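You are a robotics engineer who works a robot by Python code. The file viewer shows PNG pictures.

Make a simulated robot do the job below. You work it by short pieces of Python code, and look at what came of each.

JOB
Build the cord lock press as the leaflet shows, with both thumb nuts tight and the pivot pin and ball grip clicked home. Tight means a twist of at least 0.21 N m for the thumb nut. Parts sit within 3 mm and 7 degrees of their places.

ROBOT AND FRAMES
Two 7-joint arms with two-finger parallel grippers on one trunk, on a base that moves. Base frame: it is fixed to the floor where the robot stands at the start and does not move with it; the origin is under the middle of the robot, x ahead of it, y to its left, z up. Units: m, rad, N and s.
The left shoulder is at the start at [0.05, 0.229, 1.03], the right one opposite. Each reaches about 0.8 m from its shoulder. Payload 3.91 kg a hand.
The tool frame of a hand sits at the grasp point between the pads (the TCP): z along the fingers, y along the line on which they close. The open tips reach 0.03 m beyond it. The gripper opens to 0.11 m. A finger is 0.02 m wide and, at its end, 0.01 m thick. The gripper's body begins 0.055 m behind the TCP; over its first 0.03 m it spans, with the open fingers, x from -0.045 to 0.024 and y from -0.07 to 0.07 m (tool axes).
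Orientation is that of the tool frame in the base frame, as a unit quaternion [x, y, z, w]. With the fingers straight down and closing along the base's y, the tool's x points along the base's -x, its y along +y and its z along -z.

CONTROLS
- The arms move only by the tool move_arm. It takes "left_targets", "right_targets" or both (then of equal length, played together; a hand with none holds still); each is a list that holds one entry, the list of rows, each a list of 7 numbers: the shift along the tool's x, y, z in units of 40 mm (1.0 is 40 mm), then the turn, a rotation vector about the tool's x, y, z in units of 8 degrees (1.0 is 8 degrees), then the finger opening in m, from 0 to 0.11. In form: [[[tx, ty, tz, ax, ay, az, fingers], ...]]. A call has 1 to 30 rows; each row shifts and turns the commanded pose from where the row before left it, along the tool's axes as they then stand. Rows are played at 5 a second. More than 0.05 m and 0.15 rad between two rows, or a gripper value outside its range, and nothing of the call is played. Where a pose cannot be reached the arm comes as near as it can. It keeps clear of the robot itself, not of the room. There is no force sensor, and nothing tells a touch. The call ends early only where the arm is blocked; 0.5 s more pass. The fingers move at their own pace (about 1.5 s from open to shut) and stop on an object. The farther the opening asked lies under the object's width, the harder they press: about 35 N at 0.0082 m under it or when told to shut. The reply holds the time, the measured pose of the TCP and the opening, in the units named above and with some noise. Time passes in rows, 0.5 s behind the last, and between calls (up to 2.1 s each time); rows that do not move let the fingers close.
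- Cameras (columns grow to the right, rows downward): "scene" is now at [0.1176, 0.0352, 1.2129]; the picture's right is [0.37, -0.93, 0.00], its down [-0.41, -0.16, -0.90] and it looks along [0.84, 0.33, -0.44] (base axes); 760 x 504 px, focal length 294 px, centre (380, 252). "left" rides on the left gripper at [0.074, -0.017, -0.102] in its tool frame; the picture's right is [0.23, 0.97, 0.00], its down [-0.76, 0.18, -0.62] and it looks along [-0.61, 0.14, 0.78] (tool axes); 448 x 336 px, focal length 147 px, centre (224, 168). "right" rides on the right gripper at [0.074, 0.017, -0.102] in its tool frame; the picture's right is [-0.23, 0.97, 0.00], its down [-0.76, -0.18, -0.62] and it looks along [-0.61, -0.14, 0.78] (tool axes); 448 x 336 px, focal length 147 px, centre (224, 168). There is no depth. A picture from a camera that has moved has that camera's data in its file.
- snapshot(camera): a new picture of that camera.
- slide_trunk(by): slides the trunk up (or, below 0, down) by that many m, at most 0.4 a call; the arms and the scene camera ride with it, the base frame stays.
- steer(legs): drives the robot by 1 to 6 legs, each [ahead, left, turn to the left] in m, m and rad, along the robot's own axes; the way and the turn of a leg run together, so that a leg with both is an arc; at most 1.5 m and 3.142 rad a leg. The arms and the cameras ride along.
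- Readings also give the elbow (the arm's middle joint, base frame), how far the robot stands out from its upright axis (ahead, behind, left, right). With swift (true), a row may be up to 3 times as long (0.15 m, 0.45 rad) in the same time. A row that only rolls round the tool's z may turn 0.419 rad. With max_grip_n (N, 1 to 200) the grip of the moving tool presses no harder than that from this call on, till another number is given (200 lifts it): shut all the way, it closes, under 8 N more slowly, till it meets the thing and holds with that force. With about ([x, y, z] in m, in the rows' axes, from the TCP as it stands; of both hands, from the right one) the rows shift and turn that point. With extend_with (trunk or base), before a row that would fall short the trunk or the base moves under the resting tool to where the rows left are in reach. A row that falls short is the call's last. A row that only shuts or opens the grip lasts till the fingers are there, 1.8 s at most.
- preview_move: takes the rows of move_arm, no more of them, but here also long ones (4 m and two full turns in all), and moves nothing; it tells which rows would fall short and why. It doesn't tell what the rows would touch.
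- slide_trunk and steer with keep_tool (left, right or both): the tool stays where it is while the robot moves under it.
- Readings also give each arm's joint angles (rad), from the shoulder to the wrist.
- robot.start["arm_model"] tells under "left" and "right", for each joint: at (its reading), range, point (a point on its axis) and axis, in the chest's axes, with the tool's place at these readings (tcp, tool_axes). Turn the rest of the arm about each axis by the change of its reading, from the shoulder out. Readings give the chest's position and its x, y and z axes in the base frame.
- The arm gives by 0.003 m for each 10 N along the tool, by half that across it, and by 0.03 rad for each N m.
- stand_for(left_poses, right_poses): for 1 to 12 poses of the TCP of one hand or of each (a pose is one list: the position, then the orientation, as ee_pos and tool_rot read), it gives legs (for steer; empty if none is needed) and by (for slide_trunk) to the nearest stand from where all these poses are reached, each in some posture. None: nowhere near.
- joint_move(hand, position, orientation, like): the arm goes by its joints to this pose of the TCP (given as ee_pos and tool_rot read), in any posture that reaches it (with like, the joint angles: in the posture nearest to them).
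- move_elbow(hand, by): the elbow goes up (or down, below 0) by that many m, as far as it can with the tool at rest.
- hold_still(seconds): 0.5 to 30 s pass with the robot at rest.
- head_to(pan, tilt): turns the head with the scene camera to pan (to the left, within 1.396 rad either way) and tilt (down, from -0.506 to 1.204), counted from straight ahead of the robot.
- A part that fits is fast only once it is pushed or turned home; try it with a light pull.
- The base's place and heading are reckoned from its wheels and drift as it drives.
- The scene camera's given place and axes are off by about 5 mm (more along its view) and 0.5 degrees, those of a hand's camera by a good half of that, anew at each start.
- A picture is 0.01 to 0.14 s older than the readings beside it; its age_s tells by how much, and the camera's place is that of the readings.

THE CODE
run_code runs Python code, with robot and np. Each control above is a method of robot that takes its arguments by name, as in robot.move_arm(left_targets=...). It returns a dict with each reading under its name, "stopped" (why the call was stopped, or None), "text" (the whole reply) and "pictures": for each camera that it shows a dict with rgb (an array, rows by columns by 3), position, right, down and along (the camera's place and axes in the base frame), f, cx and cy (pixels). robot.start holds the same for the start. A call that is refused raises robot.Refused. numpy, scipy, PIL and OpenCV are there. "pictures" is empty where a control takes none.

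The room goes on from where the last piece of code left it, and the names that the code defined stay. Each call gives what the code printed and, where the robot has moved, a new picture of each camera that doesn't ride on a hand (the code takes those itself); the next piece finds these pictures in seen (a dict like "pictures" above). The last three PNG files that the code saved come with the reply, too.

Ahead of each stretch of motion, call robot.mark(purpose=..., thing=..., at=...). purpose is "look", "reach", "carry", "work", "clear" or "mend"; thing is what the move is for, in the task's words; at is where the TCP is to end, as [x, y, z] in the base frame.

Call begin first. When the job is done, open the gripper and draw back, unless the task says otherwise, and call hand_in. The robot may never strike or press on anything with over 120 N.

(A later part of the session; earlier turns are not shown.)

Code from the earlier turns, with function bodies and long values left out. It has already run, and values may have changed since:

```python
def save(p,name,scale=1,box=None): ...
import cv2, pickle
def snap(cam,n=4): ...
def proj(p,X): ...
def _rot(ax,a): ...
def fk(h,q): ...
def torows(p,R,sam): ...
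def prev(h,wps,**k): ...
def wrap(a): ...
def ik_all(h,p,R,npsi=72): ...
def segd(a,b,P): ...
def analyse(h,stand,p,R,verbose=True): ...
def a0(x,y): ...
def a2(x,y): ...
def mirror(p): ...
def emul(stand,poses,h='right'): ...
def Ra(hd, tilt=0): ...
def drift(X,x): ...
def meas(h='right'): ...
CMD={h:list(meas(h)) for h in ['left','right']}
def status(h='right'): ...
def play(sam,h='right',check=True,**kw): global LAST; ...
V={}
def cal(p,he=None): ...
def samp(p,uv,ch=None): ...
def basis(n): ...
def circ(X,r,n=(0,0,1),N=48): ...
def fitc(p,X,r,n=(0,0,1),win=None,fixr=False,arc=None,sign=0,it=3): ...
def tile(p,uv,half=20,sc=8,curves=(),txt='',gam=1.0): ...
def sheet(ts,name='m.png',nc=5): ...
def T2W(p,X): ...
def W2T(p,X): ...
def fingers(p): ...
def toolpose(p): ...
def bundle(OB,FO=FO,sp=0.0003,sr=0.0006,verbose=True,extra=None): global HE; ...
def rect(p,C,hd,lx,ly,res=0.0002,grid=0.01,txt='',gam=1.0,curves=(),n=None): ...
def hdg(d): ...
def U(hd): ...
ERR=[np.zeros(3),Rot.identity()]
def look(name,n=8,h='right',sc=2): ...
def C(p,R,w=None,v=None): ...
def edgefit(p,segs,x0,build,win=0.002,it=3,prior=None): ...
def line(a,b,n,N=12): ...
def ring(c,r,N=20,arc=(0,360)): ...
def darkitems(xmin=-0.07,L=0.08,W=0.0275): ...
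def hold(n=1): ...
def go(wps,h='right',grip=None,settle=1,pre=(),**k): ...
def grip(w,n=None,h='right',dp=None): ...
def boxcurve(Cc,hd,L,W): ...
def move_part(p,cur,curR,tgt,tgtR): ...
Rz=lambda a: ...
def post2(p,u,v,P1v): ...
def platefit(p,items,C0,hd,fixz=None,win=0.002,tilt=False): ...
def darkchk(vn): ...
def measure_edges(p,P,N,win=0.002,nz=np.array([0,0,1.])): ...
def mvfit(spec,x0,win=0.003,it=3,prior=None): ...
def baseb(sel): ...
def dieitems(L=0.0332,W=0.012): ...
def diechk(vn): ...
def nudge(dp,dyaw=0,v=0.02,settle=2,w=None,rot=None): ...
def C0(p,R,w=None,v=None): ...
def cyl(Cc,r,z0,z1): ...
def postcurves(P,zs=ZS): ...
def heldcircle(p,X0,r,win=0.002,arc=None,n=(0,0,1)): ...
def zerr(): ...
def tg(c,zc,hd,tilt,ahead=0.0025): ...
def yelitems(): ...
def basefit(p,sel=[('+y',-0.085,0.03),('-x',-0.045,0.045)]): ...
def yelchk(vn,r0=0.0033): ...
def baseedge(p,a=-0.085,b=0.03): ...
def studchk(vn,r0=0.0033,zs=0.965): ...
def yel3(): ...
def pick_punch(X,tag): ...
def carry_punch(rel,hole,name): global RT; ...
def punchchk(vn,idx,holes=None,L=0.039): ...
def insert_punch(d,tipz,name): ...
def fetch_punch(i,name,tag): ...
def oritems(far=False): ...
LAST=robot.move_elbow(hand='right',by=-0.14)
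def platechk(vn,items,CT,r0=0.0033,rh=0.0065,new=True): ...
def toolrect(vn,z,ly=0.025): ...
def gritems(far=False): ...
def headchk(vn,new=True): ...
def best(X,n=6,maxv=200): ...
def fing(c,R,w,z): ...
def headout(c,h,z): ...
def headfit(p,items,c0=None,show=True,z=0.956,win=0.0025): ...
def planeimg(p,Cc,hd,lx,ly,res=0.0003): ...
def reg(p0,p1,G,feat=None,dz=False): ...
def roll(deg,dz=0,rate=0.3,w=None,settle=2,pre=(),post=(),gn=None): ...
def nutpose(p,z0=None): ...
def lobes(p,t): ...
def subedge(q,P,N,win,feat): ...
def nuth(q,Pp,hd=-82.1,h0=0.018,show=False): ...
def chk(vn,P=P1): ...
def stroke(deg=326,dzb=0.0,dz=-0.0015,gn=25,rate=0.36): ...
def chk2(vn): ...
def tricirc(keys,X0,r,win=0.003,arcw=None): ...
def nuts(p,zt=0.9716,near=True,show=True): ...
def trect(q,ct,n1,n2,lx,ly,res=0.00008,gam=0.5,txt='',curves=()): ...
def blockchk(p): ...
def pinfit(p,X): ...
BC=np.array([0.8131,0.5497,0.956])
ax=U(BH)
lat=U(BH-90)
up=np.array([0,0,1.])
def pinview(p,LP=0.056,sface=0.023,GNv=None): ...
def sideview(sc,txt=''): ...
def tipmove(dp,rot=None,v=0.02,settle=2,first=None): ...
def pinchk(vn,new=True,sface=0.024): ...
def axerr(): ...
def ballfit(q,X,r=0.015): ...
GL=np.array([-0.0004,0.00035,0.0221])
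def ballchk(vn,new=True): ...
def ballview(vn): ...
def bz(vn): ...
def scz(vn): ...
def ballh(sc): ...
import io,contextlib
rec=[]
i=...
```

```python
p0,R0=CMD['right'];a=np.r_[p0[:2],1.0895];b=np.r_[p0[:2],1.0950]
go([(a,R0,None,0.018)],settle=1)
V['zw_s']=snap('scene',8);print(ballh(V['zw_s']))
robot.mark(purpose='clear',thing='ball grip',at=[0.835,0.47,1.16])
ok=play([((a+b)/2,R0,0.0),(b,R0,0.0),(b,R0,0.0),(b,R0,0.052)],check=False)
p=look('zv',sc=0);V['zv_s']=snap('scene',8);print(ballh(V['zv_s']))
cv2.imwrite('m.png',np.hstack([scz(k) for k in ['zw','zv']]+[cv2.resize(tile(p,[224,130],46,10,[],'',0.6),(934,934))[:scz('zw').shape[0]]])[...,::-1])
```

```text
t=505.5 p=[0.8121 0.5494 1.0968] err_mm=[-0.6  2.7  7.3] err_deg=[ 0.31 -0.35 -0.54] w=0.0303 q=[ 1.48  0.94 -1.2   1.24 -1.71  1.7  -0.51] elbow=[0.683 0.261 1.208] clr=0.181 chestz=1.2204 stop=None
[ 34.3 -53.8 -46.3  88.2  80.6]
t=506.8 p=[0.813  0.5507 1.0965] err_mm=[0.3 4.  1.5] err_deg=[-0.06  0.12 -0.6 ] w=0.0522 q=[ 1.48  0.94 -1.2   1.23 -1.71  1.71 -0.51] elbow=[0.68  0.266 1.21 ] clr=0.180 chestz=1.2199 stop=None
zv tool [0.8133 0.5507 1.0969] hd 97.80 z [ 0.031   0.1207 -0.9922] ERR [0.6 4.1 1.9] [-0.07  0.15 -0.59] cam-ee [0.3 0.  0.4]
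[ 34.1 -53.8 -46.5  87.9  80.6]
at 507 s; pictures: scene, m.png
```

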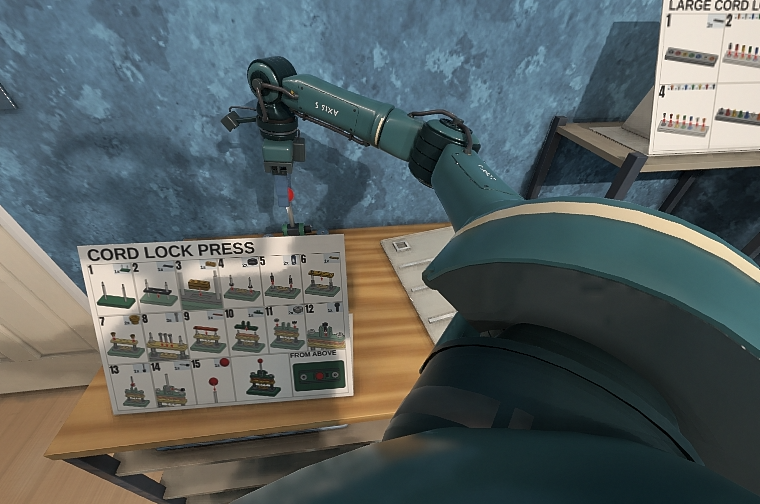

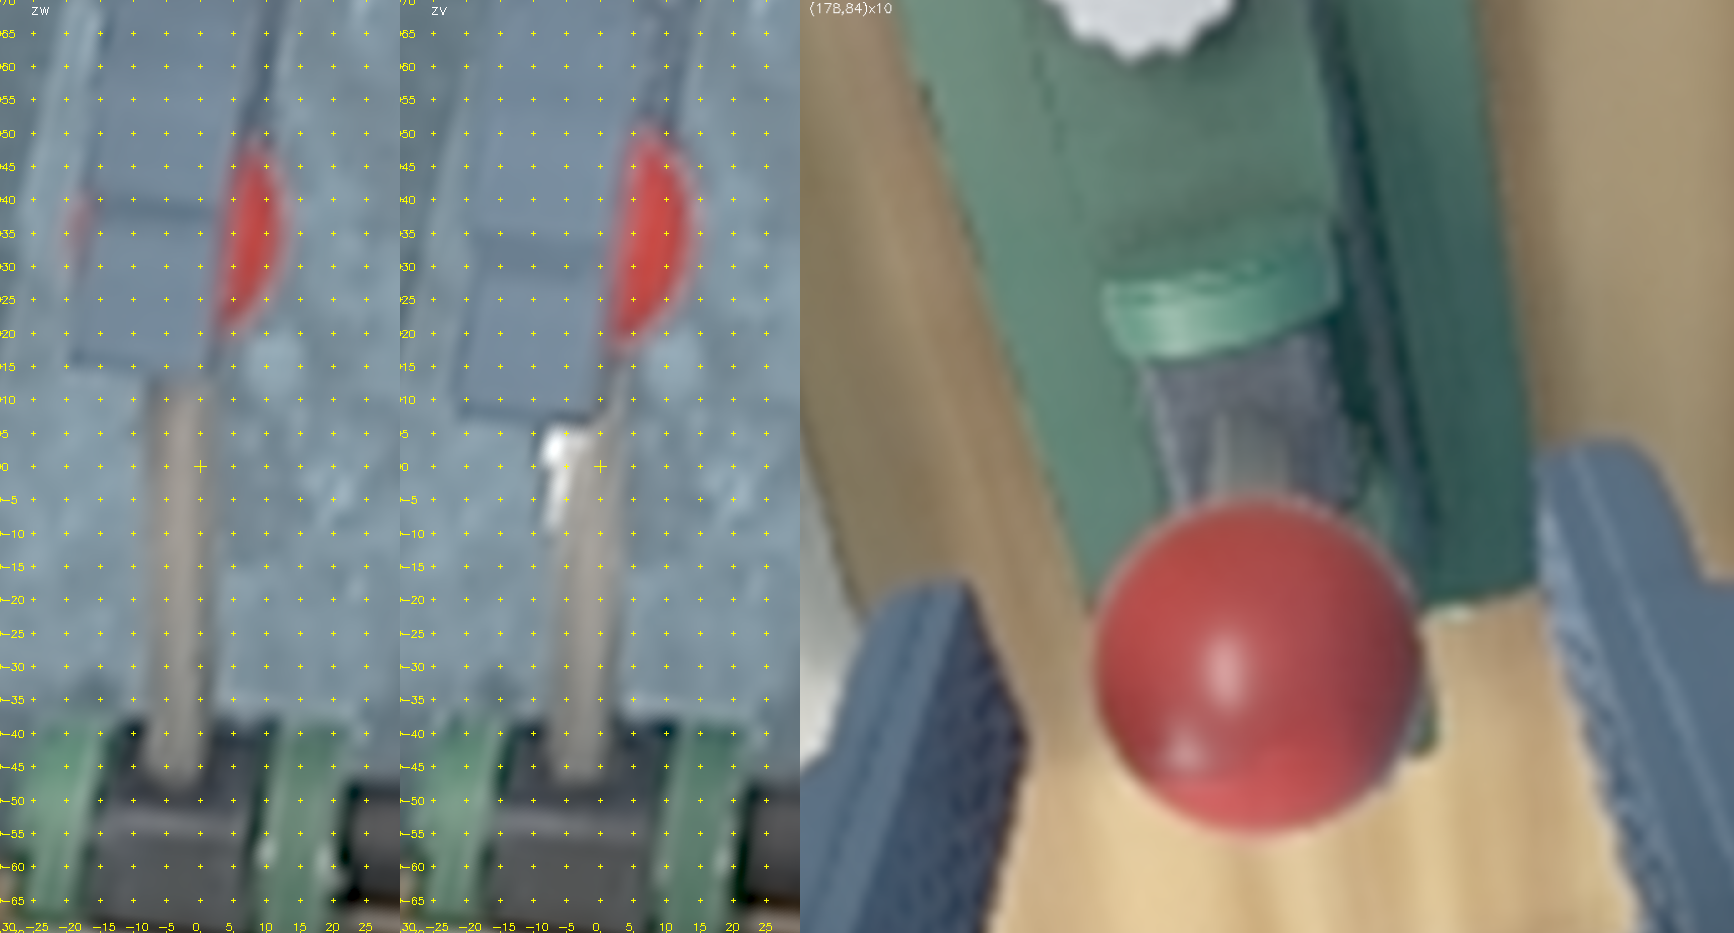

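```python
p0,R0=CMD['right'];end=np.array([0.89,0.36,1.06])
robot.mark(purpose='clear',thing='cord lock press',at=end.tolist())
ok=go([(p0+[0,0,0.05],R0,0.065,0.1),(p0+[0.03,-0.08,0.05],Ra(65,3),0.08),(end,Ra(5),0.09)],om=0.65,settle=1)
p=look('end',sc=0);sc=snap('scene',10);V['end_s']=sc
save(V['end'],'v.png',3,(0,40,448,300))
cv2.imwrite('m.png',np.hstack([tile(sc,proj(sc,np.r_[BC[:2],1.03]),40,10,[],'scene',0.7),tile(sc,[262,378],25,16,[],'leaflet',0.8),])[...,::-1])
```

```text
t=510.7 p=[0.8897 0.3638 1.0618] err_mm=[-0.3  3.8  1.8] err_deg=[-0.12  0.11 -0.53] w=0.0884 q=[ 1.37  1.25 -1.17  1.15 -1.72  1.74  0.72] elbow=[0.664 0.169 1.205] clr=0.245 chestz=1.2200 stop=None
end tool [0.89   0.3638 1.0617] hd 4.39 z [-5.0e-04 -3.6e-03 -1.0e+00] ERR [-0.   3.8  1.7] [-0.21  0.02 -0.61] cam-ee [ 0.3  0.  -0.1]
at 511 s; pictures: scene, v.png, m.png
```

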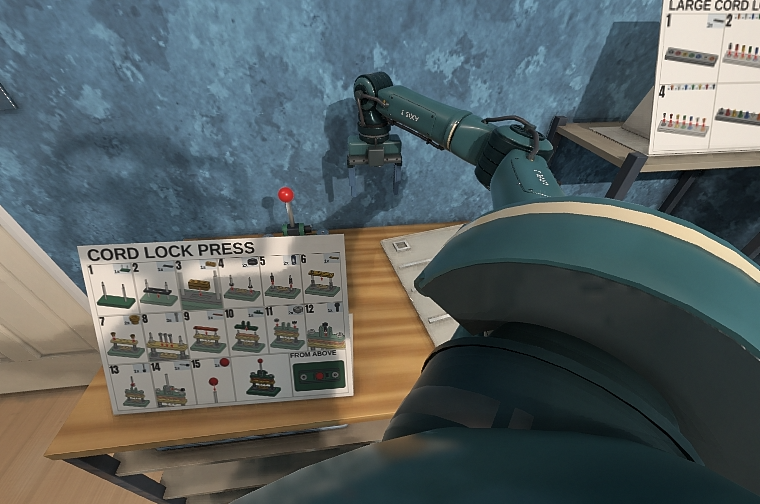

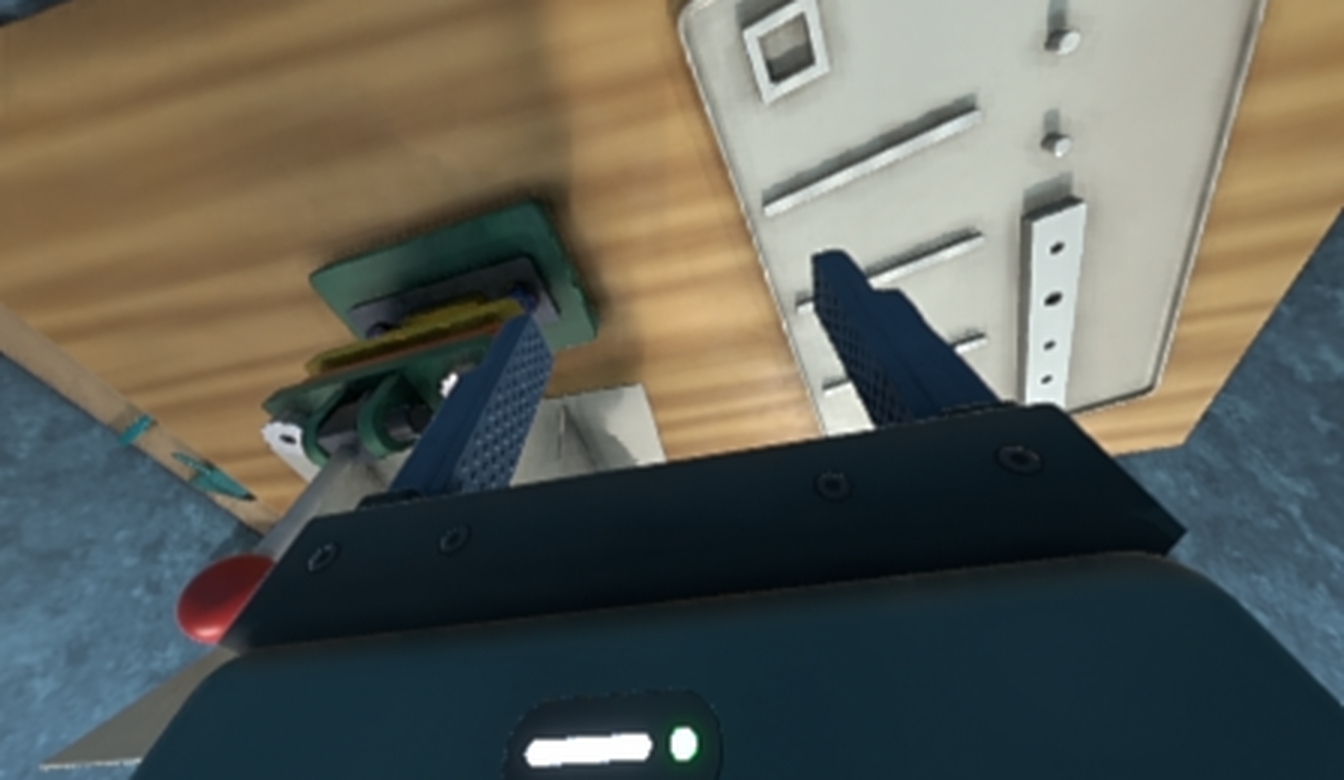

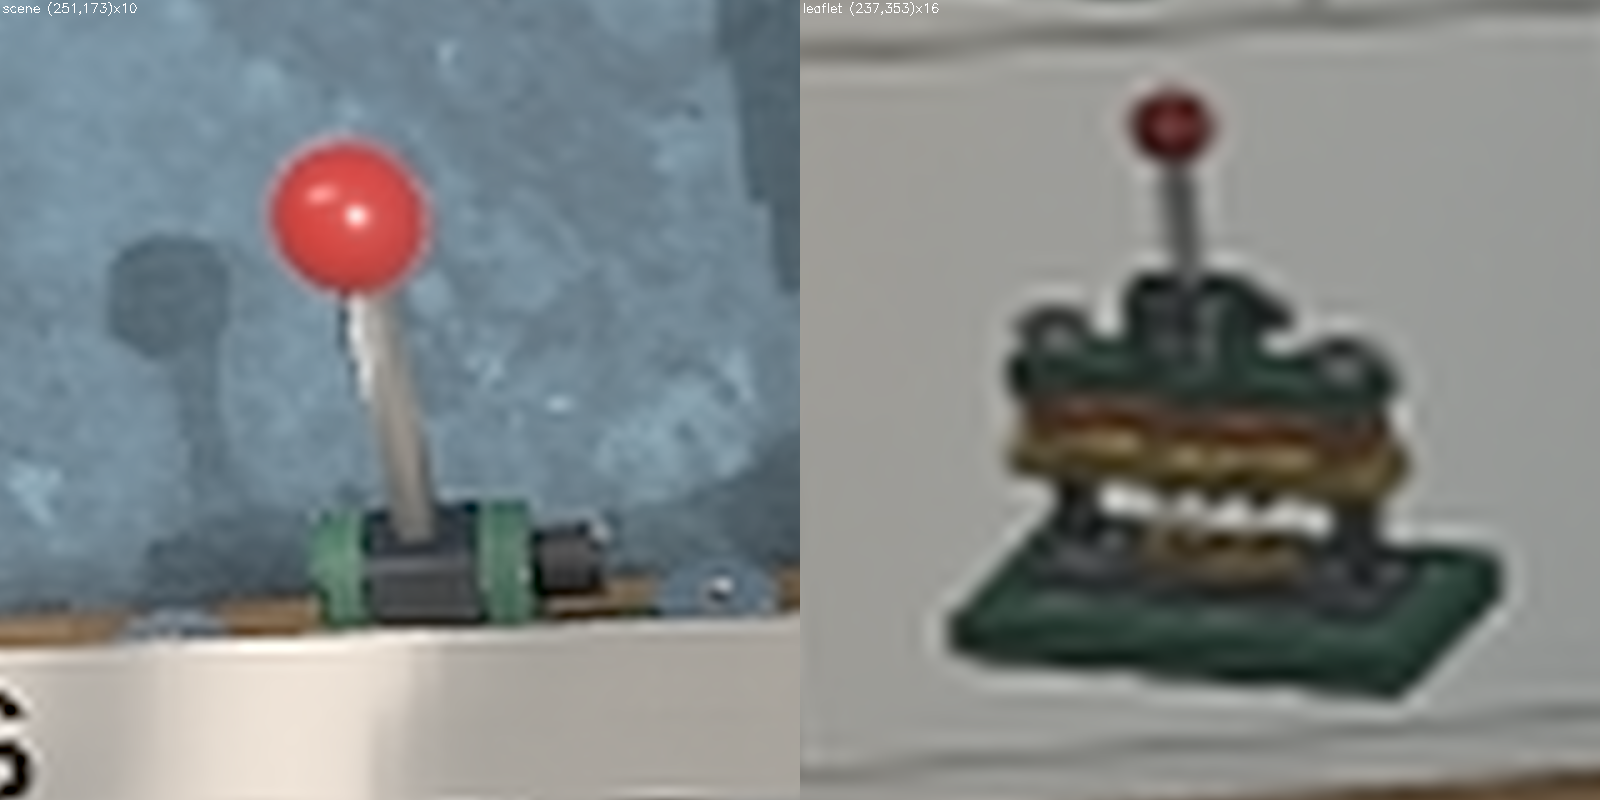

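```python
q=cal(V['zv']);Xb,r=ballfit(q,np.r_[BC[:2],1.076]);o=np.array(q['position']);Xb=o+(Xb-o)*(1.0765-o[2])/(Xb[2]-o[2])
Xf,=nuts(q,near=False,show=False);Hc=Xf-ax*0.0618;print('ball off axis mm',round((Xb-Hc)@ax*1e3,1),round((Xb-Hc)@lat*1e3,1))
def redc(sc):
    I=sc['rgb'][180:215,270:302].astype(float);w=np.clip((I[...,0]-I[...,1]-25)/60,0,1);yy,xx=np.mgrid[180:215,270:302];return (w*xx).sum()/w.sum(),(w*yy).sum()/w.sum()
print('ball px now',redc(V['end_s']))
sc=V['end_s'];cv2.imwrite('m.png',np.hstack([scz('zv'),scz('end')])[...,::-1])
```

```text
far [0.8047 0.6121 0.9716] 13.74 [0.8048 0.6122 0.9716] 4.65
ball off axis mm 1.1 -0.1
ball px now (np.float64(285.4180108261796), np.float64(194.28915377184828))
at 511 s; pictures: m.png
```

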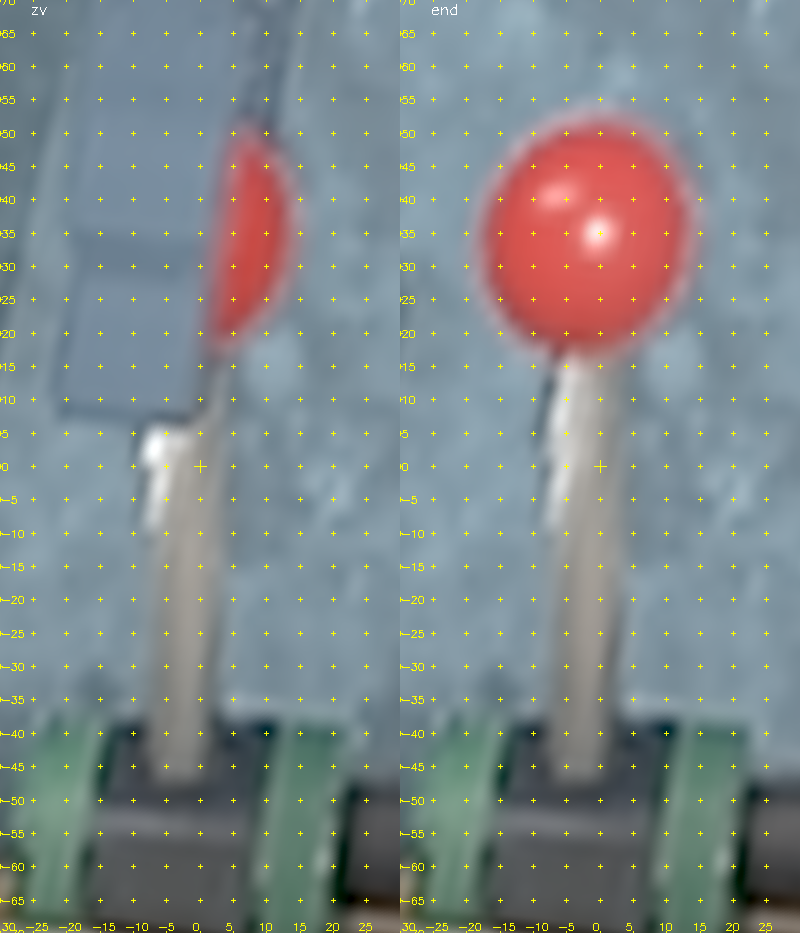

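Request:
hand_in()

```text
Handed in.
```

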